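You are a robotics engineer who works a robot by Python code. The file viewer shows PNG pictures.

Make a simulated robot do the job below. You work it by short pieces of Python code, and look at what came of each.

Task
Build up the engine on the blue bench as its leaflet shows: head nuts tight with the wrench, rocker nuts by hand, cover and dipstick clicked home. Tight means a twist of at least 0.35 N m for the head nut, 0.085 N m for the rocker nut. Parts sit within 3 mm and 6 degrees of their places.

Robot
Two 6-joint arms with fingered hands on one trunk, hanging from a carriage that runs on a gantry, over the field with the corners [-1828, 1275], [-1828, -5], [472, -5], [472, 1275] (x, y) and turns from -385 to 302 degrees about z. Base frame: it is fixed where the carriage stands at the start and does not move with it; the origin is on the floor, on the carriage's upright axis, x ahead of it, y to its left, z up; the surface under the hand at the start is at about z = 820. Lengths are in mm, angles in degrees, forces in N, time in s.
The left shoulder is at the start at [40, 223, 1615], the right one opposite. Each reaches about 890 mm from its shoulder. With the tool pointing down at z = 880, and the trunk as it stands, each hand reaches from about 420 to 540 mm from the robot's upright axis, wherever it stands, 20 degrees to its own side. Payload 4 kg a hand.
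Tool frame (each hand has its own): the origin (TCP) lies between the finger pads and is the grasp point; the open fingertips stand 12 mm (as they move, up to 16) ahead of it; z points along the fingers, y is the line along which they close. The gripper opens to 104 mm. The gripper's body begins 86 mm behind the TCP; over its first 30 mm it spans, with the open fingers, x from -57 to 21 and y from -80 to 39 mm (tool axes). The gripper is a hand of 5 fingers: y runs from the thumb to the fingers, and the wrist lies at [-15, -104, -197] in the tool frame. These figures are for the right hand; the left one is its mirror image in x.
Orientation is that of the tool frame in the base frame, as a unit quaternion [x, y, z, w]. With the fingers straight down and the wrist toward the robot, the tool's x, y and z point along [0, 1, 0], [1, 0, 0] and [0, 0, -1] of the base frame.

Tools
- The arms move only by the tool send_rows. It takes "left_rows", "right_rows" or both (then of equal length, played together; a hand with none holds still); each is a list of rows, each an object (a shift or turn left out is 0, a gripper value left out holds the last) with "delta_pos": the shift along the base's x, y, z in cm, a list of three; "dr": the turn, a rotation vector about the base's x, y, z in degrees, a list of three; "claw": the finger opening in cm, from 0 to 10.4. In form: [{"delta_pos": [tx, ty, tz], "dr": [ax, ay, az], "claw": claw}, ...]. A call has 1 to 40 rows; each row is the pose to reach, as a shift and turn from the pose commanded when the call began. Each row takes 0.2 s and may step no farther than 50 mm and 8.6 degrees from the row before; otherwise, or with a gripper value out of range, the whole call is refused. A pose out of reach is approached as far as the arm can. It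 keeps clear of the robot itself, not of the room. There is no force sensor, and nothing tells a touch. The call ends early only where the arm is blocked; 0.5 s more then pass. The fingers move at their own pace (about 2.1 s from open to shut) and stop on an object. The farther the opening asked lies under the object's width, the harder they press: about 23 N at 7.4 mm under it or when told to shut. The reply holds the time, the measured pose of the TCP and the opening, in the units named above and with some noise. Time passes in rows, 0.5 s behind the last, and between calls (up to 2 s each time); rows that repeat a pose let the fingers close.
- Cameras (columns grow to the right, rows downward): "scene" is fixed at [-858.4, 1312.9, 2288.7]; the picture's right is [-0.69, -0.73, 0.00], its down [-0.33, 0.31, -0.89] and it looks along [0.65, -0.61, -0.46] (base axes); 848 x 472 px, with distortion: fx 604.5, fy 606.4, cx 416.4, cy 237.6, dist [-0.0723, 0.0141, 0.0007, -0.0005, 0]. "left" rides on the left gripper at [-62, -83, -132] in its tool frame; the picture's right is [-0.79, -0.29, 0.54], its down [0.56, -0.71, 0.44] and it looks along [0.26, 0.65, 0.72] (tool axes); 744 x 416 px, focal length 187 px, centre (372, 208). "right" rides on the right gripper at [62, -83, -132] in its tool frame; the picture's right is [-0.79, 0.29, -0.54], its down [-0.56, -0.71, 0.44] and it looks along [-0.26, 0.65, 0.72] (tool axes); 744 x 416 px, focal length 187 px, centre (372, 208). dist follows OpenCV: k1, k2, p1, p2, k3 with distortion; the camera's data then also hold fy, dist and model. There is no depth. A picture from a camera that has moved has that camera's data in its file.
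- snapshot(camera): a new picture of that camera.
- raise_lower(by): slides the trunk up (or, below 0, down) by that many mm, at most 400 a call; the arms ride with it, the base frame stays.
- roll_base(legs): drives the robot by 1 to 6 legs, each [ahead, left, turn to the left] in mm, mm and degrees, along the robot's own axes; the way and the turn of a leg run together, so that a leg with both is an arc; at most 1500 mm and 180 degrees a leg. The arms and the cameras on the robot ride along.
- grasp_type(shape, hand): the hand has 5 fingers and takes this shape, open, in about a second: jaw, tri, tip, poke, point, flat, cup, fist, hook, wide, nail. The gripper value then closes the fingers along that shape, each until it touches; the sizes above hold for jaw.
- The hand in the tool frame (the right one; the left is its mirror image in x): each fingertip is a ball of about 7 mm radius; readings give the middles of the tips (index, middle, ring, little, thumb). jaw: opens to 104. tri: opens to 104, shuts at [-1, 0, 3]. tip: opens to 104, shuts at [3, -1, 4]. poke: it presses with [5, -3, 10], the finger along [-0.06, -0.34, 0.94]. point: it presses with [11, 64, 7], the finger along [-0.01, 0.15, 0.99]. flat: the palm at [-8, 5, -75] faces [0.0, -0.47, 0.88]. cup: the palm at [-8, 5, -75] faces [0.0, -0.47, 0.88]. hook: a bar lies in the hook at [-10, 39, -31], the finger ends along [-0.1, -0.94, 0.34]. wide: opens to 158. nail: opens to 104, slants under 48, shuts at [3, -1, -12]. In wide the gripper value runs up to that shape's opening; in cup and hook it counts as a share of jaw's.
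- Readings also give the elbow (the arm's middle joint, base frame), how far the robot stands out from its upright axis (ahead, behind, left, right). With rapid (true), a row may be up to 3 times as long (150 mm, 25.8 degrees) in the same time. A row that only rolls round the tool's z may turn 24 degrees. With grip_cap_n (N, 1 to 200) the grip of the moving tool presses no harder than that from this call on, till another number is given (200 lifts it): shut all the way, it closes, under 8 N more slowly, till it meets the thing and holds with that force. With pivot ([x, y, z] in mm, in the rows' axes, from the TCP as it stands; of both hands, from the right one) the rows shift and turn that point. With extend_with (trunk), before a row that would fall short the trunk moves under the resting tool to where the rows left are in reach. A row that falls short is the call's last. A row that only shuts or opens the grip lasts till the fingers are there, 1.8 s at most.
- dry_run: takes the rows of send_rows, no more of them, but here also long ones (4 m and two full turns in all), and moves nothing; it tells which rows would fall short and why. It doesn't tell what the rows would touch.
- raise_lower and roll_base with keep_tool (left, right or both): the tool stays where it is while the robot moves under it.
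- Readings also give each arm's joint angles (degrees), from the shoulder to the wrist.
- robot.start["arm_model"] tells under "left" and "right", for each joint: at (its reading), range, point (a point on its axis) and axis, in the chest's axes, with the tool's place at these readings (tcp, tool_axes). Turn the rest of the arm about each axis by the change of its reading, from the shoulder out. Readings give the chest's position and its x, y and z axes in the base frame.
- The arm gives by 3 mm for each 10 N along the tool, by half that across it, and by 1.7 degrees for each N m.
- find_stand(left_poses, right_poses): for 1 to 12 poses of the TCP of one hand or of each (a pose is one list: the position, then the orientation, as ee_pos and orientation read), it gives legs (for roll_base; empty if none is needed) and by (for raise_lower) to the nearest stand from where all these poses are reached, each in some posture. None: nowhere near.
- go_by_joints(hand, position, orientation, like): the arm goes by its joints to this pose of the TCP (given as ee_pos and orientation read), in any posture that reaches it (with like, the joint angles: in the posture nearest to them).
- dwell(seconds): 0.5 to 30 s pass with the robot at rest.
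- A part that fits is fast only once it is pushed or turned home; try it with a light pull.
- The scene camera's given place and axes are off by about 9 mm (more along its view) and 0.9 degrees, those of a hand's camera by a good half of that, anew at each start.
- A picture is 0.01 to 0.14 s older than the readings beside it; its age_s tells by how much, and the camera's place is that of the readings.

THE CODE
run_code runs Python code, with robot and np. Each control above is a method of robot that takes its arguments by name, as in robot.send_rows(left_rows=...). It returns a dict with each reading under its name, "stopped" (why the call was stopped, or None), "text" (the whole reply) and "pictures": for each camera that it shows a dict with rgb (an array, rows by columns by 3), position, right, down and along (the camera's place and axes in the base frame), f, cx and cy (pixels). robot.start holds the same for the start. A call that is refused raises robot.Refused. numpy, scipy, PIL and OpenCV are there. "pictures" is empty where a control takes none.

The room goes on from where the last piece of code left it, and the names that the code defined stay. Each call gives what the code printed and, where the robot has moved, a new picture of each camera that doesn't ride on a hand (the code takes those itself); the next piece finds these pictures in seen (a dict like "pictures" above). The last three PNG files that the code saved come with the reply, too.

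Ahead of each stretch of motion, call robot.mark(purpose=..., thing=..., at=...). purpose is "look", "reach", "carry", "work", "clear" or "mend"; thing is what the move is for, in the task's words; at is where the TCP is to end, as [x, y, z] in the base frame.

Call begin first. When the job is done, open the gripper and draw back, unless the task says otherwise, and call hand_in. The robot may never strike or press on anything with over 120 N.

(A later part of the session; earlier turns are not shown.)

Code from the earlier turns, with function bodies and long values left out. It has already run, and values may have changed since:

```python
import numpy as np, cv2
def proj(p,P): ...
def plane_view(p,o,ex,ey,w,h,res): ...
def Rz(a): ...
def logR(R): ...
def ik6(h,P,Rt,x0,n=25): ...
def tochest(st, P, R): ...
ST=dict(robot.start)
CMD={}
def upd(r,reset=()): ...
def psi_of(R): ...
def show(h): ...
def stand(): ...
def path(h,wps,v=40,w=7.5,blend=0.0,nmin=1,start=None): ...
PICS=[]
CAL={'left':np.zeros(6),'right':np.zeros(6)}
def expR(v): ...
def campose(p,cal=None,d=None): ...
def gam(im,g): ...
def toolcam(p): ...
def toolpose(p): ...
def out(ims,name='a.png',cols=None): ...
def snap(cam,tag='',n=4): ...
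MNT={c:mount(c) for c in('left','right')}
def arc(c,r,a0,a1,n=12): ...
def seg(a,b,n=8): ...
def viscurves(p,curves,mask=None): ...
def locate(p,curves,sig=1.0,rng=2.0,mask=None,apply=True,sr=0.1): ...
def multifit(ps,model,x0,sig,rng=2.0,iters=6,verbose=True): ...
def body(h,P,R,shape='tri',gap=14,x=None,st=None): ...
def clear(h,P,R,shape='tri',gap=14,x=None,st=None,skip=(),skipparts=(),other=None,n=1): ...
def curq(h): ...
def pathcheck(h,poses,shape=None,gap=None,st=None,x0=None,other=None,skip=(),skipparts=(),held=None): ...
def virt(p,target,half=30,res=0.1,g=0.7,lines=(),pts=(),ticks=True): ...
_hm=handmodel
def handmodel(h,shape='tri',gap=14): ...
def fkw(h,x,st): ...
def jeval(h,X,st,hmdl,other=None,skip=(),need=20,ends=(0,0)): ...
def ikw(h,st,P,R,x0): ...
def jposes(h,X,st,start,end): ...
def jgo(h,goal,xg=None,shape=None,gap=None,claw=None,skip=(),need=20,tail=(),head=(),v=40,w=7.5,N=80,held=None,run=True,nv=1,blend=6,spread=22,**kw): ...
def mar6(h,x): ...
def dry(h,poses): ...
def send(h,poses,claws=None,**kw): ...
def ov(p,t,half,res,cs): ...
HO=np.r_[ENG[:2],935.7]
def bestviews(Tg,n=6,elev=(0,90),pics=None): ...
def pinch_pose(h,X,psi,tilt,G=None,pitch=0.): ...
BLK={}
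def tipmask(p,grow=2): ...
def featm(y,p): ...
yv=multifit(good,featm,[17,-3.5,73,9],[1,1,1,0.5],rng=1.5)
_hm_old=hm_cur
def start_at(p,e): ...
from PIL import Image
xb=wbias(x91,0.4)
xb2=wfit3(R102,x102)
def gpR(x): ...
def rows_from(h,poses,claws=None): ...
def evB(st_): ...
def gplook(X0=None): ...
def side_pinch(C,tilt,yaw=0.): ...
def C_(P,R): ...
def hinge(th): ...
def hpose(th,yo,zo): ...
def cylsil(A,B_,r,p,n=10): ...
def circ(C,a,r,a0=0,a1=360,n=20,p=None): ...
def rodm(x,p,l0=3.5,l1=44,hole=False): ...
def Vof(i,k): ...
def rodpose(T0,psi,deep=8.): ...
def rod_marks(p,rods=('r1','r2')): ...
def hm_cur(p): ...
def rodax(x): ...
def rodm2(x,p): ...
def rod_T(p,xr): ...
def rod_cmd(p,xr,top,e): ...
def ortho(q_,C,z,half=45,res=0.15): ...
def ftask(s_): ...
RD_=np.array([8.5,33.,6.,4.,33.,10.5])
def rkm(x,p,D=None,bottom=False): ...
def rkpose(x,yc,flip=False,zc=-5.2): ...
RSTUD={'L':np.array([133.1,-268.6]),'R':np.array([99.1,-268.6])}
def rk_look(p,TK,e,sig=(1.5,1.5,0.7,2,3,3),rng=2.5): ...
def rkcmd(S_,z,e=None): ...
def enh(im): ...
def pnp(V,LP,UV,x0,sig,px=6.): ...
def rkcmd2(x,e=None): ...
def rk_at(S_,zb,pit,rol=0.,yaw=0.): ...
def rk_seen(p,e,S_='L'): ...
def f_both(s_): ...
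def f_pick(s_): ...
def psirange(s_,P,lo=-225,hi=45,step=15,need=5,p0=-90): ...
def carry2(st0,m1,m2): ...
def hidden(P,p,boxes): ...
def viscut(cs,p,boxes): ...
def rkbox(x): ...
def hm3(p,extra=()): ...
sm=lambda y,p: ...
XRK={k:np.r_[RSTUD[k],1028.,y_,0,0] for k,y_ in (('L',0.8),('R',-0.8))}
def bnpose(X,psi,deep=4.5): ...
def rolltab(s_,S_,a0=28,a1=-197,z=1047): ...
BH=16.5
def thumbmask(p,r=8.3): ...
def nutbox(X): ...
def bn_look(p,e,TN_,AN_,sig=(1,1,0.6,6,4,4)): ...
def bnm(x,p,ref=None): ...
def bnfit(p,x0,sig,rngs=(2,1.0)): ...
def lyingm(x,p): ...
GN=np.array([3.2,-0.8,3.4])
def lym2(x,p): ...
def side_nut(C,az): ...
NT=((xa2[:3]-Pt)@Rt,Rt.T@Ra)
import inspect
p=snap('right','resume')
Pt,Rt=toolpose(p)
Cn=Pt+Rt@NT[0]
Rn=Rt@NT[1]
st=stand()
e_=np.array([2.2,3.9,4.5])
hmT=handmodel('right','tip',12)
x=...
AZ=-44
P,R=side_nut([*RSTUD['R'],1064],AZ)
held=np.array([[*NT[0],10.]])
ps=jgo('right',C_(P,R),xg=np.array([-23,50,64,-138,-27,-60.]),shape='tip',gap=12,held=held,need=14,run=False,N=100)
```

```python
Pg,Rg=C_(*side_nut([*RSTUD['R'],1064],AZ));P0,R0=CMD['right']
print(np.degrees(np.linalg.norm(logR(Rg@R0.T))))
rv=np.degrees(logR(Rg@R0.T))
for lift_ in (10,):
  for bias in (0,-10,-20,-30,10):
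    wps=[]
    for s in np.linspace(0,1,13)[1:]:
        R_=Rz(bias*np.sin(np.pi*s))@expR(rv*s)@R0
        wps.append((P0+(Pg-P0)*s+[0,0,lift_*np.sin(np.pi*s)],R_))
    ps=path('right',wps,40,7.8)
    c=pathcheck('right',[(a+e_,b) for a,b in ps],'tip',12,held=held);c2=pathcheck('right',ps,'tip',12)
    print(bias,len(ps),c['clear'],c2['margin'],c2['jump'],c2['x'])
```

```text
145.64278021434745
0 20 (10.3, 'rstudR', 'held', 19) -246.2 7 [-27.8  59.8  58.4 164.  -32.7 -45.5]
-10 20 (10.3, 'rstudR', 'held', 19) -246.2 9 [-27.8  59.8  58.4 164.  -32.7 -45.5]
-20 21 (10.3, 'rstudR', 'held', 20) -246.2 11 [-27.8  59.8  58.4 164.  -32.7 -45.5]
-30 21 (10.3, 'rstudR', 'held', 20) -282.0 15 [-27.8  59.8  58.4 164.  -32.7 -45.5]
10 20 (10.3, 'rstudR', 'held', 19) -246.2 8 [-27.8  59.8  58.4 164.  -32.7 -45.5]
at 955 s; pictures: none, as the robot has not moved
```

```python
def jac(h,x,st):
    P,R=fkw(h,x,st);J=[]
    for i in range(6):
        y=np.array(x,float);y[i]+=0.01;P2,R2=fkw(h,y,st);J.append(np.r_[(P2-P)/300,logR(R2@R.T)]/np.radians(0.01))
    return np.array(J).T
for az,seed in ((-44,[-26,45,84,77,20,77]),(-38,[-23,41,74,37,22,110]),(-32,[-19,40,63,12,31,133])):
    P,R=side_nut([*RSTUD['R'],1064],az)
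    x1=ikw('right',st,*C_(P,R),np.array(seed,float));x0=curq('right');print(az,x1)
    X=np.linspace(x0,x1,11)
    print(' det',[round(np.linalg.det(jac('right',x,st)),2) for x in X],'smin',round(np.linalg.svd(jac('right',x1,st))[1][-1],3))
    ps=jgo('right',C_(P,R),xg=x1,shape='tip',gap=12,held=held,need=14,run=False,N=100)
    print(dry('right',ps))
    for P_,R_ in ps[::3]: print('   ',P_+e_,round(psi_of(R_)),R_[:,2],R_[:,0])
print('neg',np.linalg.svd(jac('right',np.array([-25.7,53.5,66.5,-134.3,-26.5,-61.5]),st))[1])
```

```text
-44 [-29.2  49.9  88.9  89.3  21.5  68. ]
 det [np.float64(-0.74), np.float64(-0.71), np.float64(-0.66), np.float64(-0.58), np.float64(-0.49), np.float64(-0.38), np.float64(-0.25), np.float64(-0.11), np.float64(0.04), np.float64(0.19), np.float64(0.34)] smin 0.11
plan (1.0999999999999996, (15.1, 'rstudR', 'ring'), 20) {'margin': 36.8, 'clear': (5.8, 'rstudR', 'held', 21), 'jump': 9, 'n': 22, 'x': array([-29.2,  49.9,  88.9,  89.3,  21.5,  68. ])}
(True, 'every row is in reach')
    [  95.6 -283.8 1071.2] -23 [-0.  0. -1.] [0.4 0.9 0. ]
    [  84.7 -296.  1075.8] -45 [ 0.1  0.1 -1. ] [0.7 0.7 0.1]
    [  89.2 -308.8 1076.7] -66 [ 0.2  0.  -1. ] [0.9 0.4 0.2]
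    [ 101.1 -317.6 1075.1] -84 [ 0.4 -0.1 -0.9] [0.9 0.1 0.4]
    [ 111.6 -318.9 1072.9] -101 [ 0.6 -0.2 -0.7] [ 0.7 -0.1  0.7]
    [ 114.6 -310.2 1070.7] -118 [ 0.8 -0.4 -0.5] [ 0.4 -0.2  0.9]
    [ 107.3 -289.6 1067.6] -137 [ 0.8 -0.6 -0.2] [ 0.1 -0.3  1. ]
    [  96.1 -266.7 1064.1] -152 [ 0.7 -0.7 -0.1] [-0.2 -0.2  1. ]
-38 [-26.8  46.   81.8  54.1  20.   97.9]
 det [np.float64(-0.74), np.float64(-0.71), np.float64(-0.66), np.float64(-0.6), np.float64(-0.52), np.float64(-0.43), np.float64(-0.32), np.float64(-0.19), np.float64(-0.06), np.float64(0.08), np.float64(0.22)] smin 0.067
plan (1.0999999999999996, (15.1, 'rstudR', 'ring'), 20) {'margin': 39.2, 'clear': (5.8, 'rstudR', 'held', 21), 'jump': 15, 'n': 22, 'x': array([-26.8,  46. ,  81.8,  54.2,  20. ,  97.9])}
(False, "right hand would fall short: row 20 (row 20: the arm can't take that pose from this posture; short by 18.0 mm and 8.0 degrees; another posture of the arm reaches the last pose; with extend_with the robot looks for a place from which the rows are in reach)")
    [ 101.2 -283.2 1072.1] -23 [ 0.  0. -1.] [0.4 0.9 0. ]
    [ 114.7 -291.6 1080. ] -44 [ 0.1  0.1 -1. ] [0.7 0.7 0.2]
    [ 127.2 -303.4 1081.8] -64 [ 0.3  0.1 -0.9] [0.8 0.4 0.3]
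    [ 134.8 -317.8 1078.8] -84 [ 0.5  0.1 -0.9] [0.9 0.1 0.5]
    [ 134.2 -330.6 1072.8] -103 [ 0.7 -0.1 -0.7] [ 0.7 -0.2  0.7]
    [ 123.8 -333.6 1066.4] -122 [ 0.8 -0.3 -0.6] [ 0.5 -0.4  0.8]
    [ 106.3 -311.1 1062.9] -137 [ 0.8 -0.5 -0.3] [ 0.1 -0.3  0.9]
    [  95.9 -267.  1064.1] -146 [ 0.8 -0.6 -0.1] [-0.1 -0.3  1. ]
-32 [-22.5  43.4  69.7  19.5  27.2 128.3]
 det [np.float64(-0.74), np.float64(-0.7), np.float64(-0.65), np.float64(-0.58), np.float64(-0.5), np.float64(-0.4), np.float64(-0.28), np.float64(-0.14), np.float64(0.02), np.float64(0.19), np.float64(0.38)] smin 0.119
plan (2.0, (5.8, 'rstudR', 'held'), 23) {'margin': 43.5, 'clear': (5.8, 'rstudR', 'held', 21), 'jump': 19, 'n': 22, 'x': array([-22.5,  43.4,  69.7,  19.5,  27.2, 128.3])}
(False, "right hand would fall short: row 18 (row 18: the arm can't take that pose from this posture; short by 7.0 mm and 4.0 degrees; another posture of the arm reaches the last pose; with extend_with the robot looks for a place from which the rows are in reach)")
    [ 112.6 -279.3 1076. ] -23 [ 0.  0. -1.] [0.4 0.9 0. ]
    [ 166.4 -267.1 1085.3] -43 [ 0.1  0.1 -1. ] [0.7 0.7 0.2]
    [ 191.2 -271.6 1084.6] -62 [ 0.3  0.1 -0.9] [0.8 0.4 0.3]
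    [ 195.3 -288.4 1084.9] -81 [ 0.5  0.  -0.9] [0.9 0.1 0.5]
    [ 181.  -308.7 1087.9] -99 [ 0.7 -0.2 -0.7] [ 0.7 -0.1  0.7]
    [ 150.6 -320.7 1091.5] -115 [ 0.8 -0.4 -0.5] [ 0.5 -0.2  0.8]
    [ 112.8 -305.7 1085.9] -130 [ 0.8 -0.5 -0.3] [ 0.1 -0.2  1. ]
    [  95.7 -267.4 1064.1] -140 [ 0.8 -0.5 -0.1] [-0.1 -0.3  1. ]
neg [2.9 1.9 1.6 0.7 0.5 0.2]
at 955 s; pictures: scene
```

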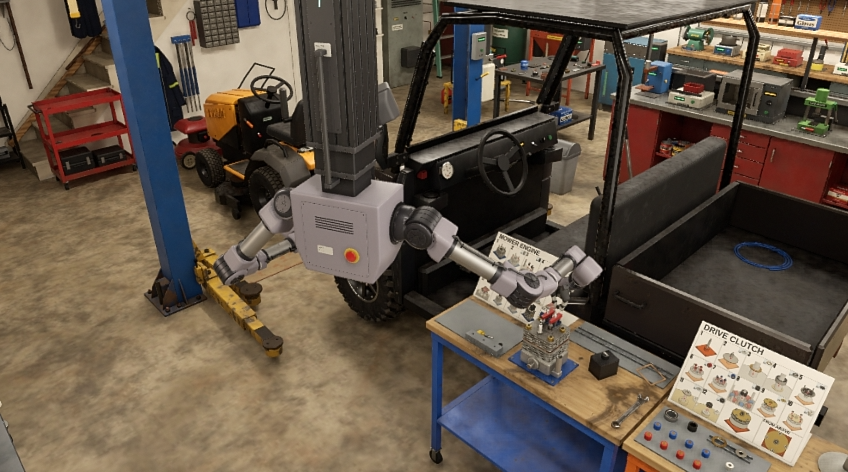

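```python
P,R=side_nut([*RSTUD['R'],1070],AZ)
x1=ikw('right',st,*C_(P,R),np.array([-29,50,88,89,21,68.]));print(x1)
ps=jgo('right',C_(P,R),xg=x1,shape='tip',gap=12,held=held,need=16,run=False,N=100)
c=pathcheck('right',[(a+e_,b) for a,b in ps],'tip',12,held=held);print(c)
ok=dry('right',ps);print(ok)
assert ok[0] and c['clear'][0]>10
robot.mark(purpose='mend',thing='first rocker nut: turn it upright over the right stud',at=[float(v) for v in P])
PS_SIDE=ps
send('right',ps);show('right');upd(robot.dwell(seconds=0.5));show('right');print(ST['right_fingertips'])
p=snap('right','side hover')
Image.fromarray(gam(cv2.resize(p['rgb'],None,fx=2,fy=2,interpolation=cv2.INTER_CUBIC),0.75)).save('a.png')
```

```text
[-30.2  51.5  90.2  92.5  22.4  66.2]
plan (0.2666666666666675, (15.4, 'noseR', 'little'), 22) {'margin': 35.8, 'clear': (11.8, 'rstudR', 'held', 21), 'jump': 10, 'n': 22, 'x': array([-30.2,  51.5,  90.2,  92.5,  22.4,  66.2])}
{'margin': -5.6, 'clear': (14.8, 'noseR', 'little', 20), 'jump': 60, 'n': 22, 'x': array([-31.8,  52.9,  92.1,  95.8,  23.7,  64.2])}
(True, 'every row is in reach')
right t 960.2 P [  95.8 -267.  1071.8] err [1.9 3.6 6.2] rerr [-0.6  0.4  0.5] psi -150.4 tilt 87.2 gap 12.7 q [-31.8  52.8  92.   94.1  23.9  65.1]
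right t 960.7 P [  95.3 -267.  1071.5] err [1.4 3.6 5.9] rerr [-0.5  0.4  0.4] psi -150.5 tilt 87.2 gap 12.7 q [-31.8  52.8  92.   94.1  23.9  65.2]
[[6.1, 9.8, 3.3], [-9.8, -3.9, -54.5], [-26.5, -5.6, -61.6], [-42.6, -8.5, -67.0], [-0.5, -11.6, 2.6]]
at 961 s; pictures: scene, a.png
```

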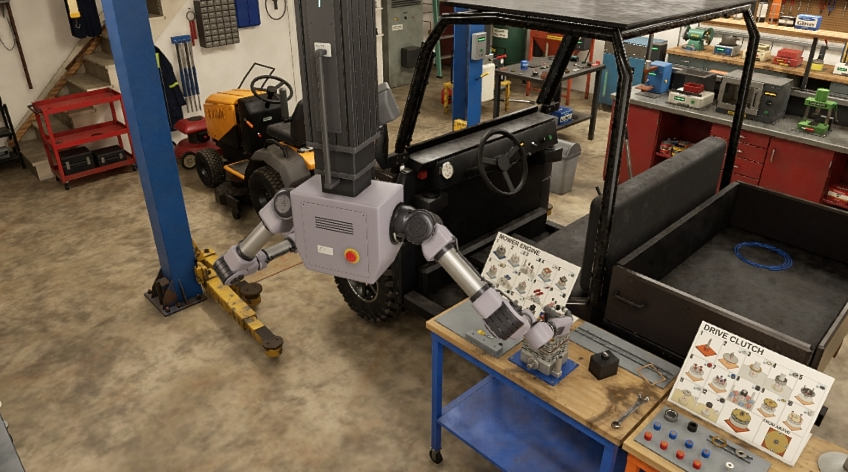

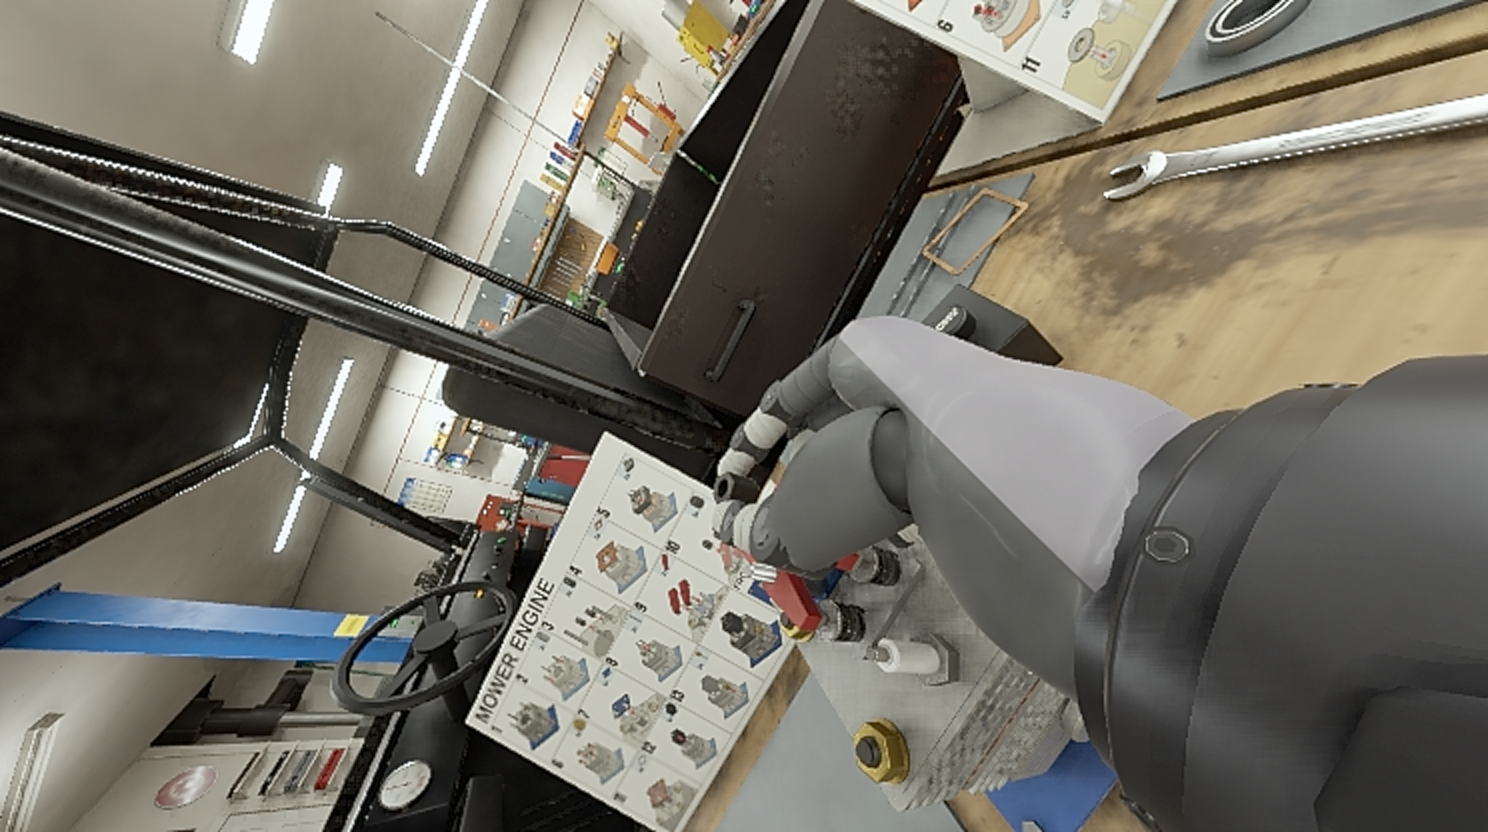

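```python
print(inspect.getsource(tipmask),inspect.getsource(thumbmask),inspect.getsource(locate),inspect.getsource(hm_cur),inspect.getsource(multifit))
PSH=p
start_at(p,np.array([1.6,3.6,5.9]))
Pt,Rt=toolpose(p);Cn=Pt+Rt@NT[0];print(Cn,(Rt@NT[1])[:,1])
xn=np.r_[Cn+[0,0,BH/2],AZ+90,0,0]
out([virt(p,Cn,half=25,res=0.07,g=0.5),ov(p,Cn,25,0.07,bnm(xn,p))])
out([ov(p,[125,-240,1010],85,0.17,hm3(p))],'b.png')
```

```text
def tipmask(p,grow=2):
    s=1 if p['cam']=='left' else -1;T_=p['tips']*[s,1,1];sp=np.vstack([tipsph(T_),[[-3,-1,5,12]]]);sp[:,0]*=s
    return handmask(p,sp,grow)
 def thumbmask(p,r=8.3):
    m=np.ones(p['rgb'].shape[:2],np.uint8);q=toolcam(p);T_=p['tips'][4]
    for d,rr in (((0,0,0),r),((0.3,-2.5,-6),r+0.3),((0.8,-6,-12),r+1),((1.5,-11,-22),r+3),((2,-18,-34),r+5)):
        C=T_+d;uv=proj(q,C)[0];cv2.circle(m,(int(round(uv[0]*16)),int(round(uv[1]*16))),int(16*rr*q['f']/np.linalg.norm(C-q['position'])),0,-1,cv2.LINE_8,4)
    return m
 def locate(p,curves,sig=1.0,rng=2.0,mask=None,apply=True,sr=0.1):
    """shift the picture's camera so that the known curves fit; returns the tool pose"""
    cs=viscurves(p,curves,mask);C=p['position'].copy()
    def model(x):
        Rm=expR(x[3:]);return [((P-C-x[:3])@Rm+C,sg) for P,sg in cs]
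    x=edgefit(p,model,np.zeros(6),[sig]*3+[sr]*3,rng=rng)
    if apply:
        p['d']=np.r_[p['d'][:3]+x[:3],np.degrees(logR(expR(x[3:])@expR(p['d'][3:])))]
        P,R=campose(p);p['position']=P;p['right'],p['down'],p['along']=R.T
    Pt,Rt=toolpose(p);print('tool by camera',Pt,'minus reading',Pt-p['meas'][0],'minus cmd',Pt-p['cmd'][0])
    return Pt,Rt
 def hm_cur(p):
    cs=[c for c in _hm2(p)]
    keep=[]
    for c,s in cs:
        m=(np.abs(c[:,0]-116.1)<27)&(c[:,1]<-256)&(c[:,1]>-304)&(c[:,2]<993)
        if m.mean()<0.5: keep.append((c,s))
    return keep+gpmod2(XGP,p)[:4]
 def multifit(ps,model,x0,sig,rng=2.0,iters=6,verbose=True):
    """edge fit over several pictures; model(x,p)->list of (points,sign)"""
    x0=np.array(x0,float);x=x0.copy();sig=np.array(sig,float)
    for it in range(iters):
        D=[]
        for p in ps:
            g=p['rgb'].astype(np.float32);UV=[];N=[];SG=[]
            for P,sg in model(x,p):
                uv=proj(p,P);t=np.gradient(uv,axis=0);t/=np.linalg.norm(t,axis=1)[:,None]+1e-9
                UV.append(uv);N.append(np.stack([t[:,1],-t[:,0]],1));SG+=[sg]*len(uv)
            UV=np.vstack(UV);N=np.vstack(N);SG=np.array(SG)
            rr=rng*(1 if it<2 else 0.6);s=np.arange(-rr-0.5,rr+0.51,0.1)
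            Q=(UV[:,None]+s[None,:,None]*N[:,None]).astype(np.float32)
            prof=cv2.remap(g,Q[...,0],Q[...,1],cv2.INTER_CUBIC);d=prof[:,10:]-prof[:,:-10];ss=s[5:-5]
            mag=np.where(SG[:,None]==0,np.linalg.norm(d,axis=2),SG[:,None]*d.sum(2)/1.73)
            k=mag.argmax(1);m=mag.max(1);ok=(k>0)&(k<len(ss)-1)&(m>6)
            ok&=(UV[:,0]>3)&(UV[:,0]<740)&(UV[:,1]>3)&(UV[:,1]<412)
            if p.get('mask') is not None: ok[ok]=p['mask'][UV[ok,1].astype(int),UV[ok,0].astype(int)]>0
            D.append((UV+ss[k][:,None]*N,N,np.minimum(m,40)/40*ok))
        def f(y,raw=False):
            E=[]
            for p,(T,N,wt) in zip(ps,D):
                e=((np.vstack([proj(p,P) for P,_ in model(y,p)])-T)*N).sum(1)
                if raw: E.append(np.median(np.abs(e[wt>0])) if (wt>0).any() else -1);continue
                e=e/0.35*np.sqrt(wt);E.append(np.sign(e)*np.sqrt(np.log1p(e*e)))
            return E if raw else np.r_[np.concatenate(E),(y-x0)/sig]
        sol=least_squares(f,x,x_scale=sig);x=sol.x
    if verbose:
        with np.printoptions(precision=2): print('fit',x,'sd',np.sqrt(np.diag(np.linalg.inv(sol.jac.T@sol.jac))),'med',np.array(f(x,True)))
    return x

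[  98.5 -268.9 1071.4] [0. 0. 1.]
at 961 s; pictures: a.png, b.png
```

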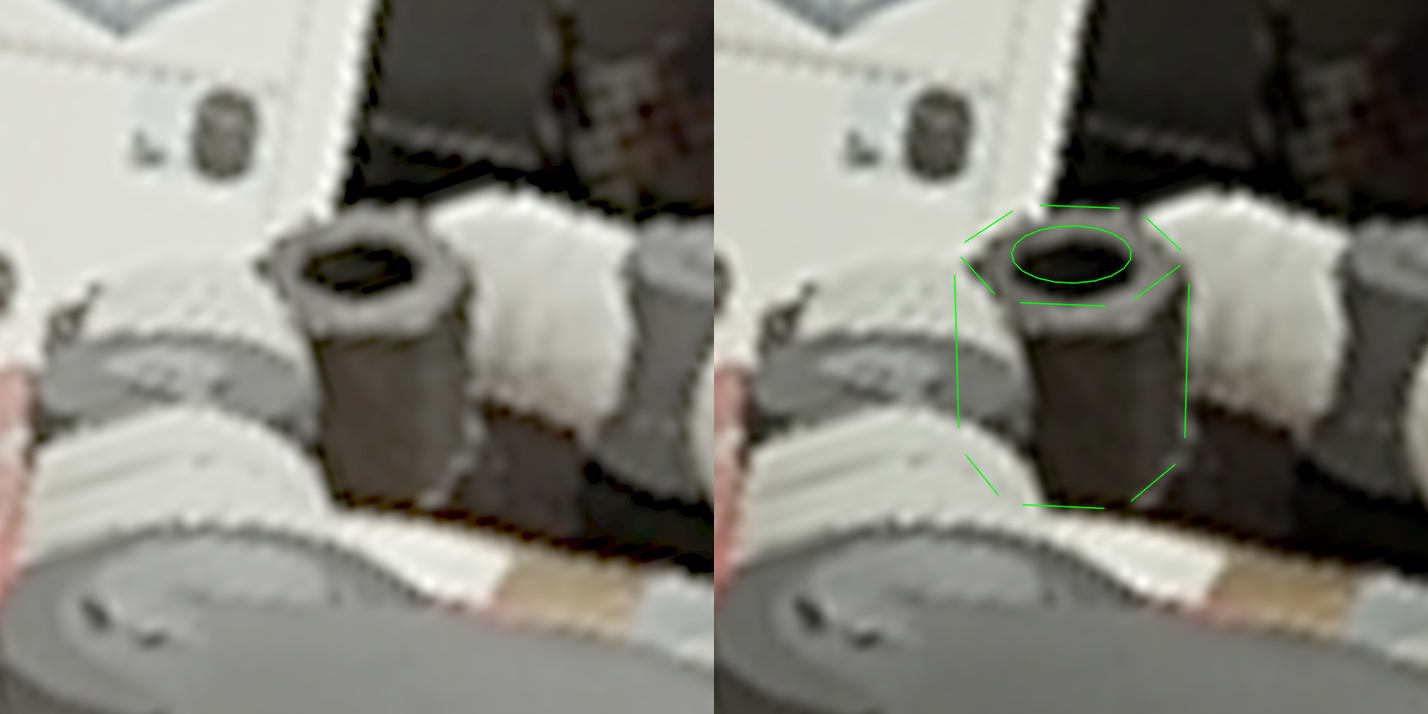

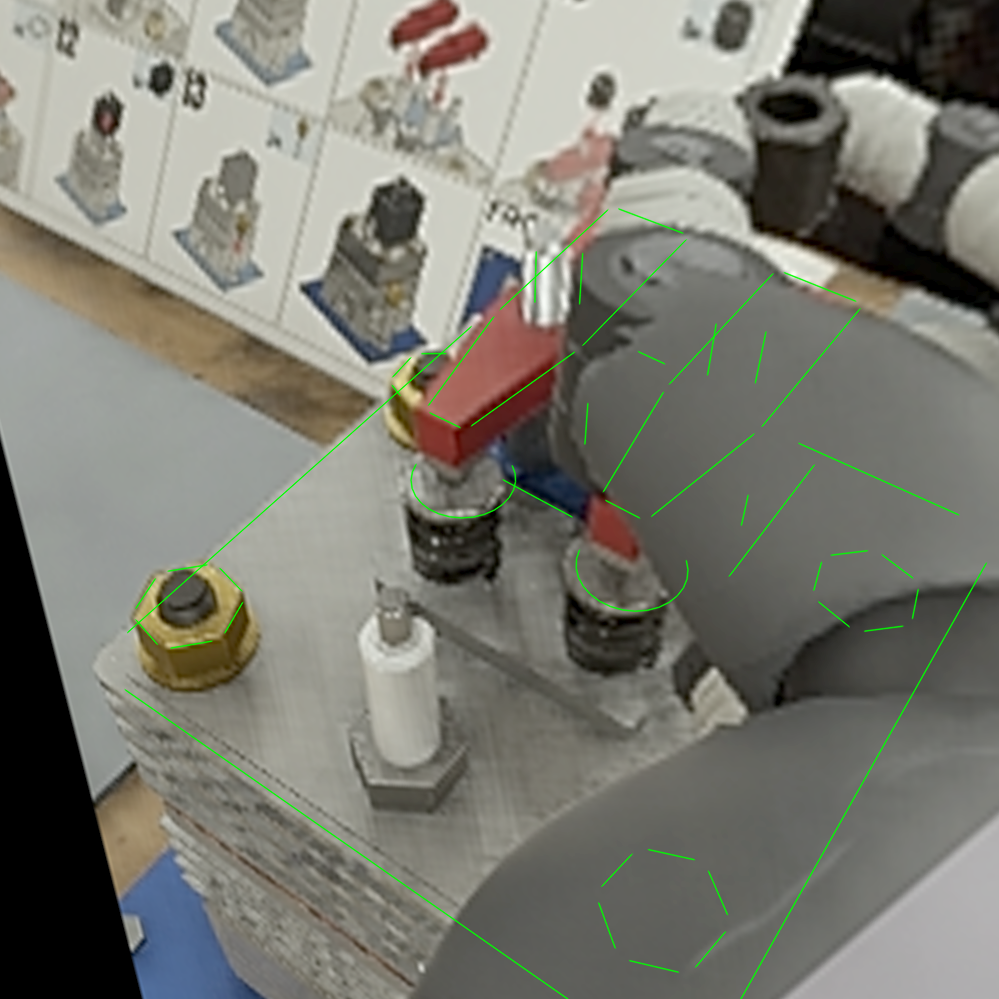

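```python
byid={q['id']:q for q in PICS}
ims=[]
ims.append(virt(byid[337],[284.5,-201.2,833],half=16,res=0.07,g=0.5))
for i in (337,338,339,340):
    q=byid[i];Pt_,Rt_=toolpose(q);print(i,Pt_,q['cmd'][0],q['tips'][[0,4]].tolist())
    ims.append(virt(q,Pt_+[0,0,-8],half=16,res=0.07,g=0.5))
ims.append(virt(PSH,Cn,half=16,res=0.07,g=0.5))
out(ims,cols=3)
```

```text
337 [ 419.8 -281.8  839.7] [ 415.7 -284.5  834.5] [[6.4, 10.4, 5.2], [-1.6, -13.2, 2.4]]
338 [ 101.8 -272.7 1065.3] [  98.4 -276.2 1060.2] [[6.4, 10.4, 5.2], [-0.4, -13.4, 2.8]]
339 [  99.1 -273.  1052.4] [  97.5 -275.5 1042.7] [[5.3, 5.4, 3.2], [-2.1, -12.2, 3.2]]
340 [ 101.8 -269.8 1051.8] [  99.  -273.5 1047.7] [[7.5, 19.8, 3.7], [-0.3, -21.3, 3.4]]
at 961 s; pictures: a.png
```

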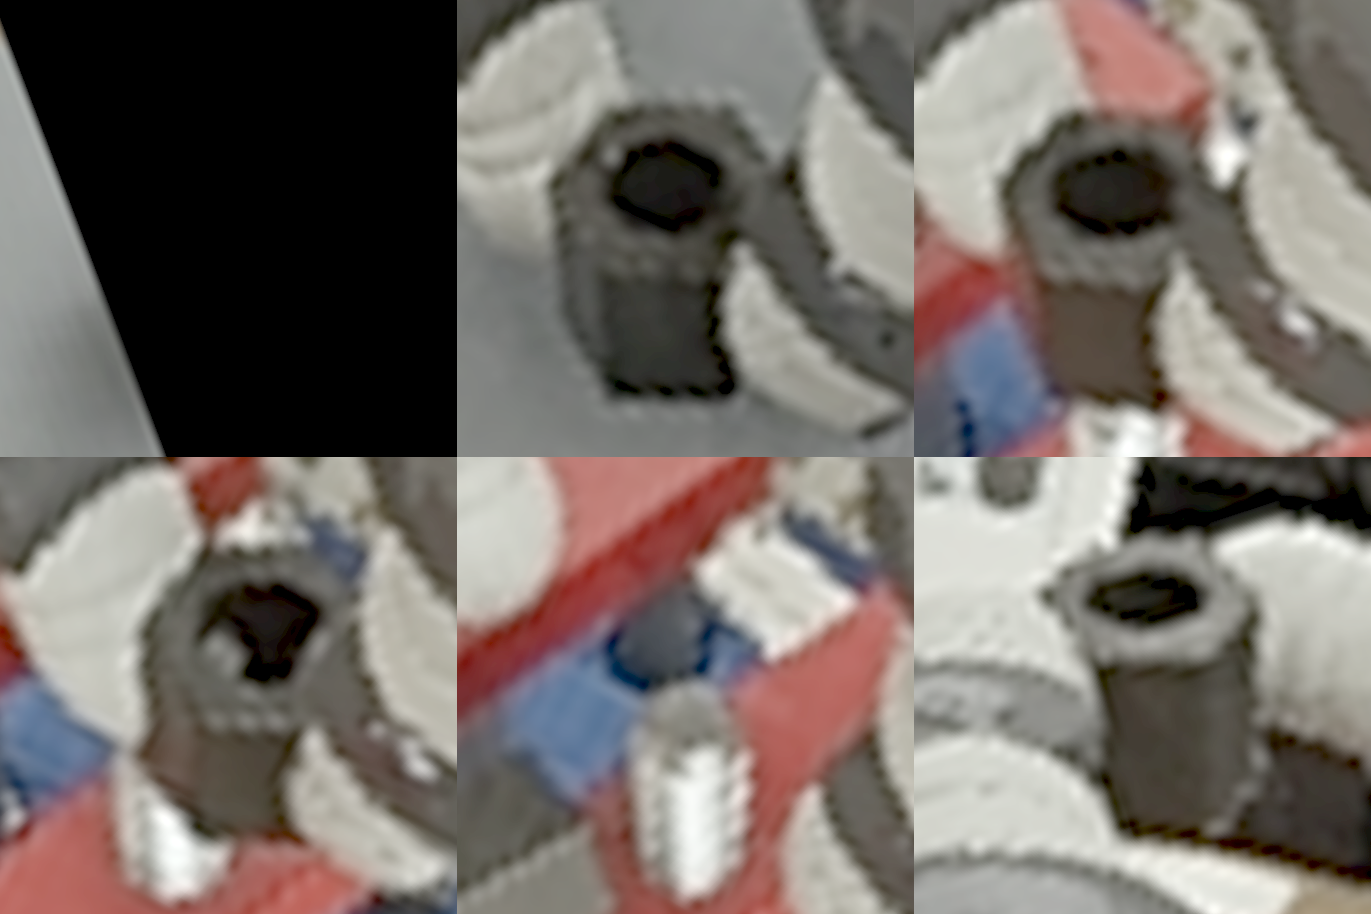

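```python
qa=toolcam(byid[349]);qb=toolcam(PSH)
def tview(q,c=(0,-0.7,3.5),half=20,res=0.055,g=0.45,lines=(),upv=(1,0,0)):
    c=np.array(c,float);a=c-q['position'];d=np.linalg.norm(a);a/=d
    rt=np.cross(a,upv);rt/=np.linalg.norm(rt);dn=np.cross(a,rt);n=int(2*half/res)
    V=dict(position=q['position'],right=rt,down=dn,along=a,f=d/res,cx=n/2,cy=n/2)
    im=gam(plane_view(q,c-half*rt-half*dn,rt,dn,2*half,2*half,res)[:n,:n],g).copy()
    for L in lines: cv2.polylines(im,[np.round(proj(V,L)*16).astype(np.int32)],False,(0,255,0),1,cv2.LINE_AA,4)
    for k in range(0,n,100):
        for j in range(0,n,100): cv2.circle(im,(k,j),2,(255,255,0),-1)
    q['V']=V;return im
out([tview(qa),tview(qb)]);print(qa['position'],MNT['right'][0],CAL['right'])
```

```text
[  62.6  -86.4 -138.6] [  61.8  -83.7 -132.9] [ 1.7 -1.  -6.1 -0.5  0.5 -0.1]
at 961 s; pictures: a.png
```

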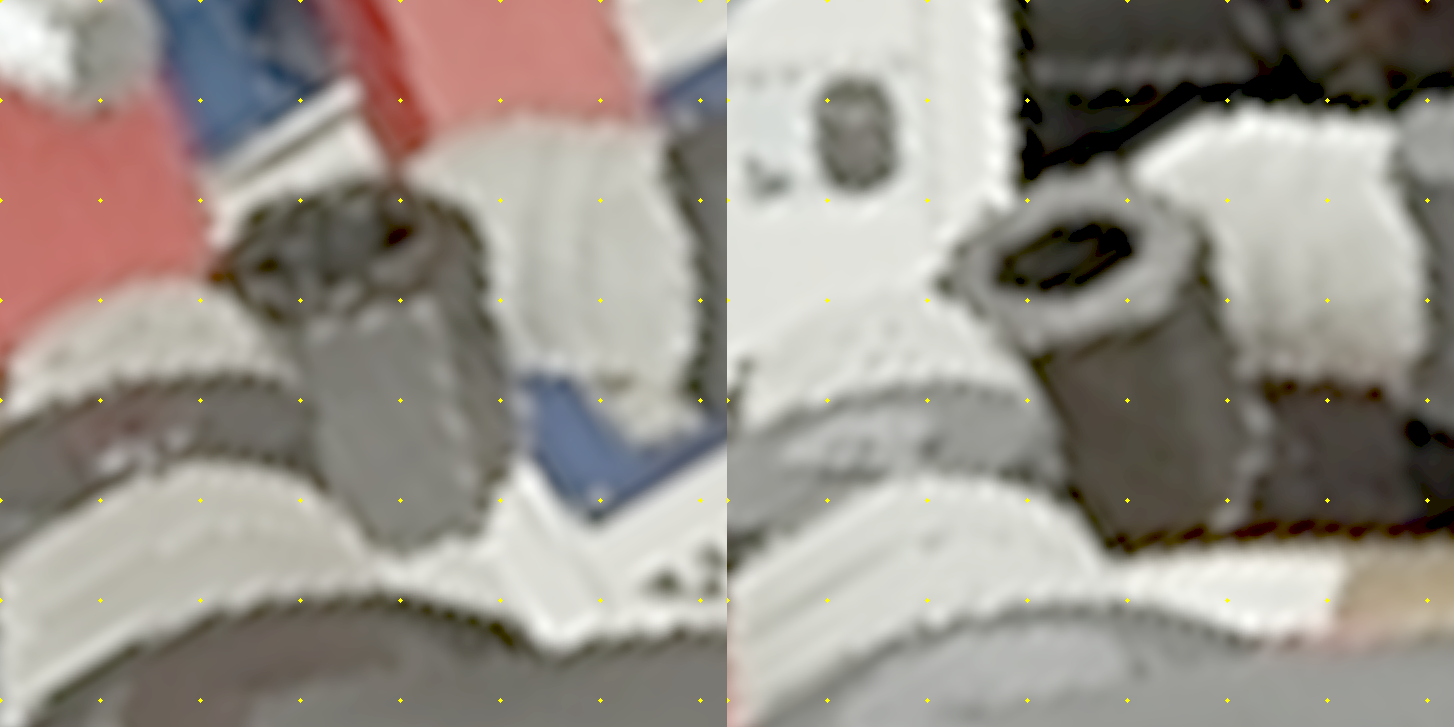

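```python
def bn2(x,p,ref=None,dims=(14.,16.,1.0,3.9),R0=np.eye(3),sides=True):
    """x: centre xyz, hex angle, lean x, lean y; chamfered hex nut; visible edges only"""
    AF,H_,c,rh=dims;r0=x if ref is None else ref
    R=R0@expR([x[4],x[5],0]);Rr=R0@expR([r0[4],r0[5],0]);cam=Rr.T@(p['position']-r0[:3]);a=np.degrees(np.arctan2(cam[1],cam[0]));el=np.arctan2(cam[2],np.hypot(*cam[:2]))
    def v(k,af,z): t=np.radians(x[3]+30+60*k);r=af/np.sqrt(3);return np.array([r*np.cos(t),r*np.sin(t),z])
    def e(k,af,z): A_,B_=v(k-1,af,z),v(k,af,z);return seg(A_*0.82+B_*0.18,A_*0.18+B_*0.82,5)
    cs=[arc((0,0,H_/2),rh,0,360,24)];fac=np.cos(np.radians(r0[3]+60*np.arange(6)-a))
    for k in range(6):
        if fac[k]>0.2:
            cs.append(e(k,AF,H_/2-c))
            cs.append(e(k,AF,-H_/2+c) if np.tan(el)>fac[k] else e(k,AF-2*c,-H_/2))
        elif np.tan(el)>-fac[k]: cs.append(e(k,AF,H_/2-c))
        else: cs.append(e(k,AF-2*c,H_/2))
    for k in range(6):
        if max(fac[k],fac[(k+1)%6])>0.0 and sides: cs.append(seg(v(k,AF,H_/2-c-1),v(k,AF,-H_/2+c+1),7))
    return [(x[:3]+c_@R.T,0) for c_ in cs]
print(bestviews([284.5,-201.2,833],8),bestviews([420,-280,833],8))
q=byid[337];Pt_,Rt_=toolpose(q);X0=Pt_+Rt_@GN;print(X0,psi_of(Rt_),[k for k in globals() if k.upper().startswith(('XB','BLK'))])
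```

```text
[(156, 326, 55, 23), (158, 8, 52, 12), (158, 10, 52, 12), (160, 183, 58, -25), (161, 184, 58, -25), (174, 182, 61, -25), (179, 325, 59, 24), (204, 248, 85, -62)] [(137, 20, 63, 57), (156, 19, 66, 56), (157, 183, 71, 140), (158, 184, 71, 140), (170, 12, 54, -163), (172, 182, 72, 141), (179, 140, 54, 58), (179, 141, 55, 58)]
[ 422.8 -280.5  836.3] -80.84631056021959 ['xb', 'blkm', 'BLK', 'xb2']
at 961 s; pictures: none, as the robot has not moved
```

```python
print(BLK,xb,xb2)
q=byid[337];q['mask']=thumbmask(q)
x=np.array([422.6,-280.5,832.7,-97.,0,0,14,16,1.0,3.9])
best=None
for a0 in np.arange(-120,-60,10.):
    y=x.copy();y[3]=a0
    def mdl(y,p): z=y[:6].copy();z[2]=824.5+y[7]/2;return bn2(z,p,ref=rf,dims=y[6:])
    rf=y[:6].copy()
    y=multifit([q],mdl,y,[1.5,1.5,0.01,8,0.01,0.01,0.4,0.8,0.5,0.3],rng=2)
xq=y
im1=virt(q,[422.6,-280.5,833],half=14,res=0.045,g=0.45)
out([im1,ov(q,[422.6,-280.5,833],14,0.045,mdl(y,q))])
```

```text
{'blk1': array([ 422.9, -280.6,  840.9,   52.4,   14. ,    4.3]), 'blk2': array([ 284.5, -201.2,  841. ,   22.1,   14.2,    4.3])} [78.7  1.8 -0.   5.7  0.7 -1.6] [72.8  3.2  8.5  6.7 -2.5  7. ]
fit [ 422.14 -279.87  832.7  -121.05    0.      0.     14.29   15.89    0.29    4.18] sd [0.12 0.19 0.01 1.31 0.01 0.01 0.17 0.37 0.22 0.09] med [0.18]
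fit [ 422.16 -279.81  832.7  -121.04    0.      0.     14.28   15.99    0.32    4.17] sd [0.12 0.19 0.01 1.3  0.01 0.01 0.17 0.37 0.21 0.09] med [0.11]
fit [ 422.16 -279.83  832.7  -120.51    0.      0.     14.3    15.95    0.31    4.17] sd [0.12 0.19 0.01 1.35 0.01 0.01 0.17 0.37 0.22 0.09] med [0.17]
fit [ 422.25 -279.76  832.7   -92.44   -0.      0.     14.4    16.09    0.42    4.16] sd [0.16 0.24 0.01 2.09 0.01 0.01 0.23 0.42 0.26 0.09] med [0.27]
fit [ 422.61 -279.85  832.7   -79.97    0.      0.     14.68   16.27    0.63    4.04] sd [0.15 0.24 0.01 1.33 0.01 0.01 0.19 0.41 0.23 0.1 ] med [0.24]
fit [ 422.17 -279.78  832.7   -61.67    0.      0.     14.23   16.01    0.29    4.15] sd [0.13 0.19 0.01 1.32 0.01 0.01 0.18 0.37 0.22 0.09] med [0.14]
at 961 s; pictures: a.png
```

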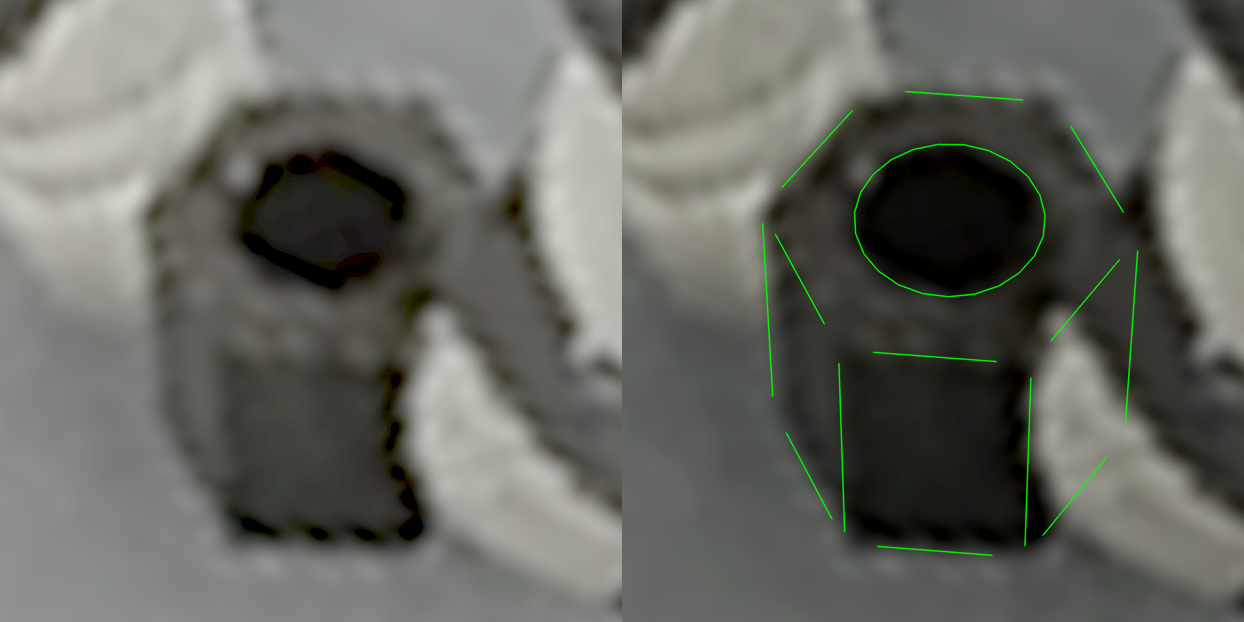

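```python
DN=(14.2,16.,0.45,4.15)
a_=NT[1][:,1];z_=np.array([0,0,1.]);z_=z_-a_*(a_@z_);z_/=np.linalg.norm(z_);FT=np.stack([z_,np.cross(a_,z_),a_],1)
def vmask(q,poly):
    """mask out a polygon given in the last virtual view's pixels"""
    V=q['V'];P_=np.array([V['position']+V['along']*170+V['right']*(u-V['cx'])/V['f']*170+V['down']*(v-V['cy'])/V['f']*170 for u,v in poly])
    m=np.ones(q['rgb'].shape[:2],np.uint8);cv2.fillPoly(m,[np.round(proj(q,P_)*16).astype(np.int32)],0,cv2.LINE_8,4);return m
tview(qa);tview(qb)
qa['mask']=vmask(qa,[(0,290),(215,275),(300,335),(322,480),(385,555),(500,555),(500,727),(0,727)])
qb['mask']=vmask(qb,[(0,290),(215,285),(300,345),(345,490),(385,560),(500,570),(500,727),(0,727)])
ims=[];XS=[]
for q in (qa,qb):
    x=np.r_[NT[0]+[-1,-0.6,0],90.,0,0]
    for r_ in (2,1.2,1.0):
        rf=x.copy();x=multifit([q],lambda y,p:bn2(y,p,rf,DN,FT),x,[0.8,0.8,0.8,6,4,4],rng=r_,verbose=r_==1.0)
    XS.append(x);ims.append(tview(q,lines=[c for c,_ in bn2(x,q,None,DN,FT)]))
out(ims)
```

```text
fit [-0.18 -0.66  3.45 97.47 -0.44 -0.64] sd [0.24 0.38 0.58 1.33 0.93 0.86] med [0.19]
fit [ 0.03 -1.16  1.74 93.34 -1.76 -1.59] sd [0.24 0.37 0.56 1.65 0.91 0.79] med [0.17]
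at 961 s; pictures: a.png
```

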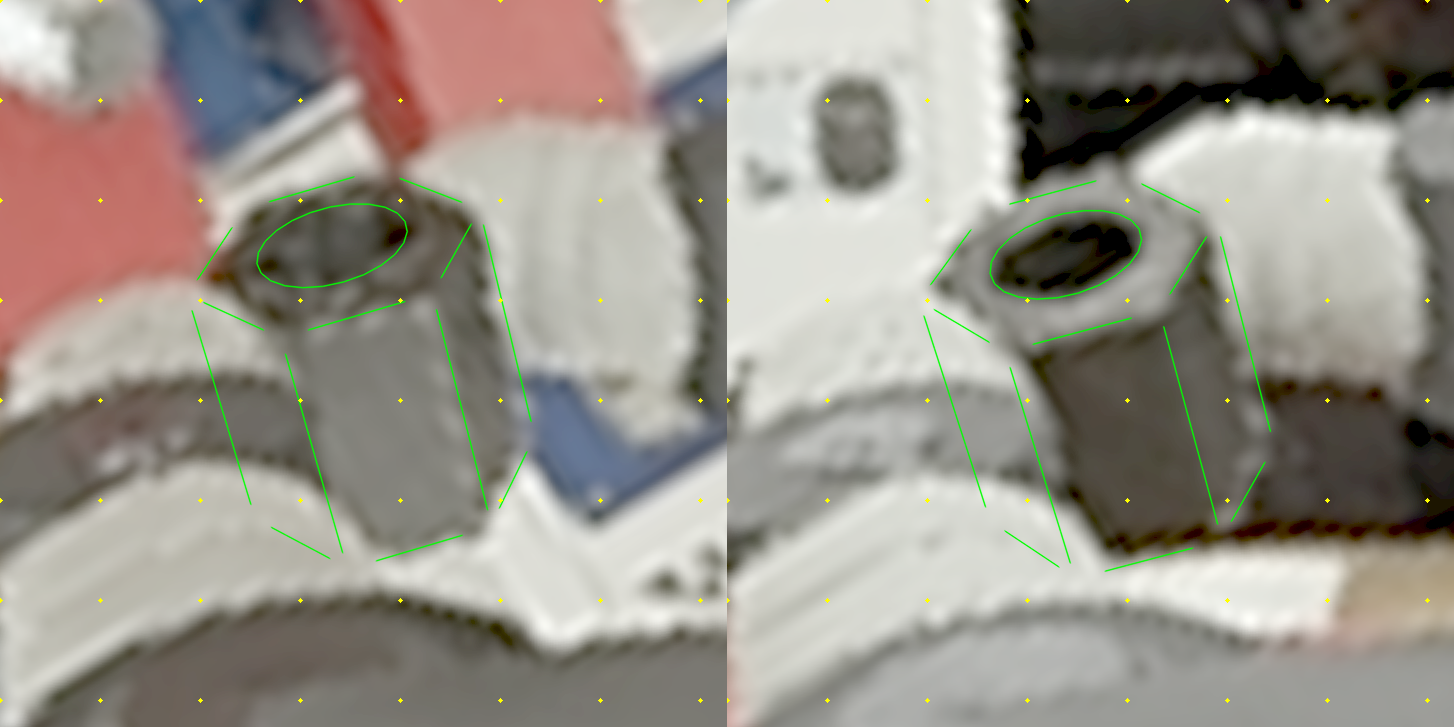

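```python
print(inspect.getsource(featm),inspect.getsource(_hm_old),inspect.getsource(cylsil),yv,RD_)
p=PSH
def sidemarks(p):
    cs=cylsil(np.r_[RSTUD['L'],1030],np.r_[RSTUD['L'],1040],3.9,p,8)
    cs+=cylsil(HO+[0,33,58],HO+[0,33,78],5.5,p,10)
    return cs
out([ov(p,[133,-262,1025],30,0.09,sidemarks(p)+hm3(p)),ov(p,[140,-210,1000],40,0.12,sidemarks(p)+hm3(p))])
out([ov(byid[349],[140,-210,1000],40,0.12,sidemarks(byid[349])+hm3(byid[349])),ov(byid[349],[120,-262,1025],40,0.12,sidemarks(byid[349])+hm3(byid[349]))],'b.png')
```

```text
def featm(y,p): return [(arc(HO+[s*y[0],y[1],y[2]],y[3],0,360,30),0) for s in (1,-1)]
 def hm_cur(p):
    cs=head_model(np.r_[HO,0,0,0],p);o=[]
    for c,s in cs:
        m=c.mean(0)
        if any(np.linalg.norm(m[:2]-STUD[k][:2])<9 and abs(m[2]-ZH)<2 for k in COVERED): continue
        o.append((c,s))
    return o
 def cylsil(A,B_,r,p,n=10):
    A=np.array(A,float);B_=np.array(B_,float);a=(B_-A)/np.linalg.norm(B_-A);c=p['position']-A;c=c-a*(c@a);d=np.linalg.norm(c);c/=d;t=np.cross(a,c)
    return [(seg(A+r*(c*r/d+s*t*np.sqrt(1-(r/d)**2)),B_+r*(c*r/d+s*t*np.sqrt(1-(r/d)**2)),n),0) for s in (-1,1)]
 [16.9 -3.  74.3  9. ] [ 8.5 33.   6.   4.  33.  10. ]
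at 961 s; pictures: a.png, b.png
```

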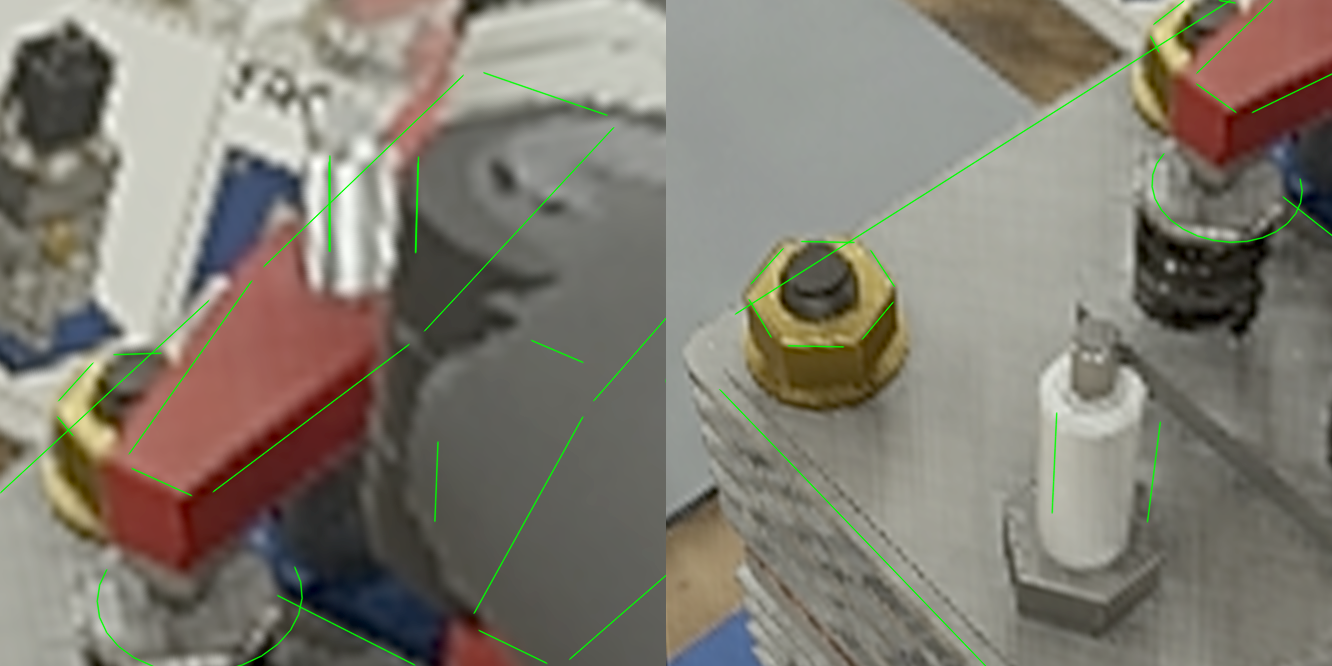

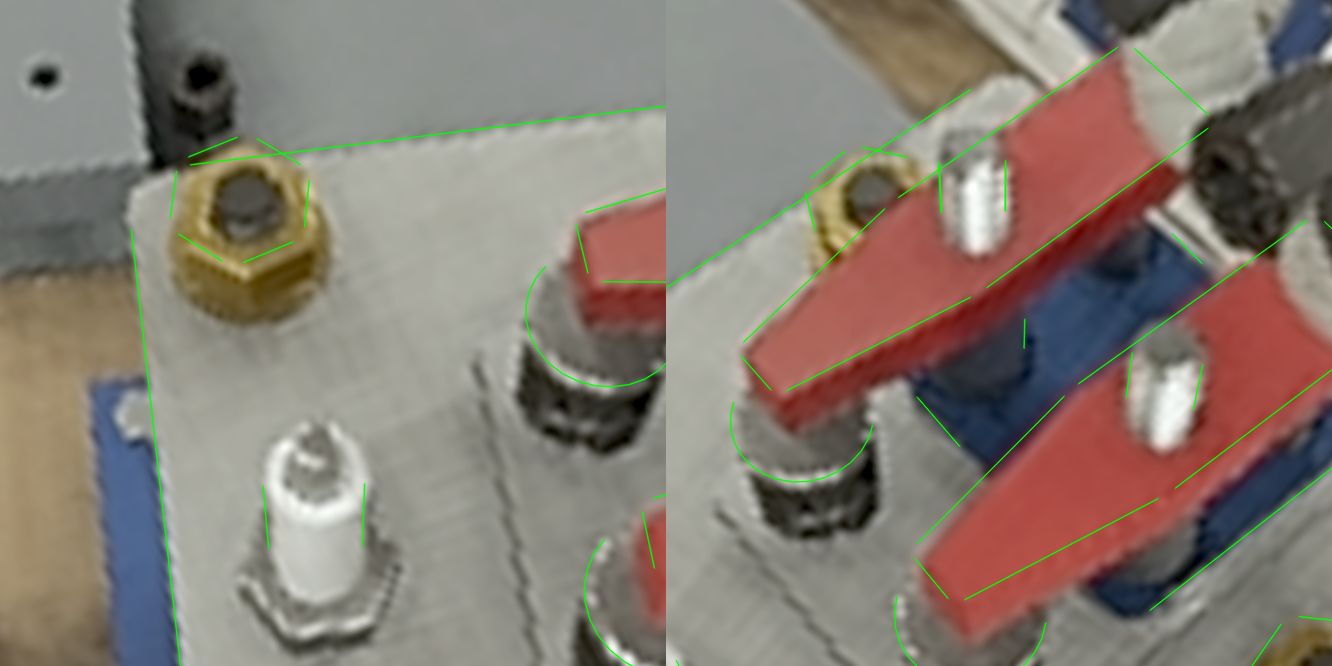

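```python
def sidemask(p):
    m=tipmask(p,3).copy();return m
def sidecurves(p):
    cs=[c for c in hm3(p)]
    keep=[]
    for c,s in cs:
        m=c.mean(0)
        if abs(m[0]-99)<12 and m[2]>1020: continue
        if 1008<m[2]<1012: continue
        keep.append((c,s))
    x=XRK['L'];R=gpR(x)
    for a,b in (((-4,33,-1),(-4,33,-8)),((4,33,-1),(4,33,-8))): keep.append((x[:3]+seg(a,b,5)@R.T,0))
    return keep+sidemarks(p)*2
p=PSH;p['d']=np.zeros(6);P_,R_=campose(p);p['position']=P_;p['right'],p['down'],p['along']=R_.T
start_at(p,np.array([1.6,3.6,5.9])+[-2.2,-1.5,0])
m=sidemask(p)
for r_,sg in ((2.5,2.0),(1.5,1.5),(1.0,1.5)): locate(p,sidecurves(p),sig=sg,rng=r_,mask=m,sr=0.25)
print(p['d'])
cs=viscurves(p,sidecurves(p),m)
out([ov(p,[133,-262,1025],30,0.09,cs),ov(p,[140,-210,1000],50,0.15,cs)])
```

```text
fit [-0.23  0.08  0.41  0.22 -0.25 -0.05] sd [0.42 0.65 0.6  0.18 0.14 0.11] n 118 / 138 med 0.41
tool by camera [  93.3 -268.1 1071.6] minus reading [-2.  -1.1  0.1] minus cmd [-0.5  2.5  6. ]
fit [-0.31 -0.19  0.31  0.09 -0.06  0.04] sd [0.41 0.57 0.58 0.16 0.14 0.1 ] n 100 / 137 med 0.28
tool by camera [  93.2 -268.1 1071.7] minus reading [-2.1 -1.1  0.2] minus cmd [-0.7  2.5  6.1]
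fit [ 0.24 -0.41 -0.3   0.06  0.02  0.02] sd [0.39 0.55 0.55 0.16 0.13 0.09] n 88 / 137 med 0.18
tool by camera [  93.5 -268.4 1071.2] minus reading [-1.8 -1.4 -0.3] minus cmd [-0.4  2.2  5.7]
[-3.8 -1.1  1.4  0.4 -0.3  0. ]
at 961 s; pictures: a.png
```

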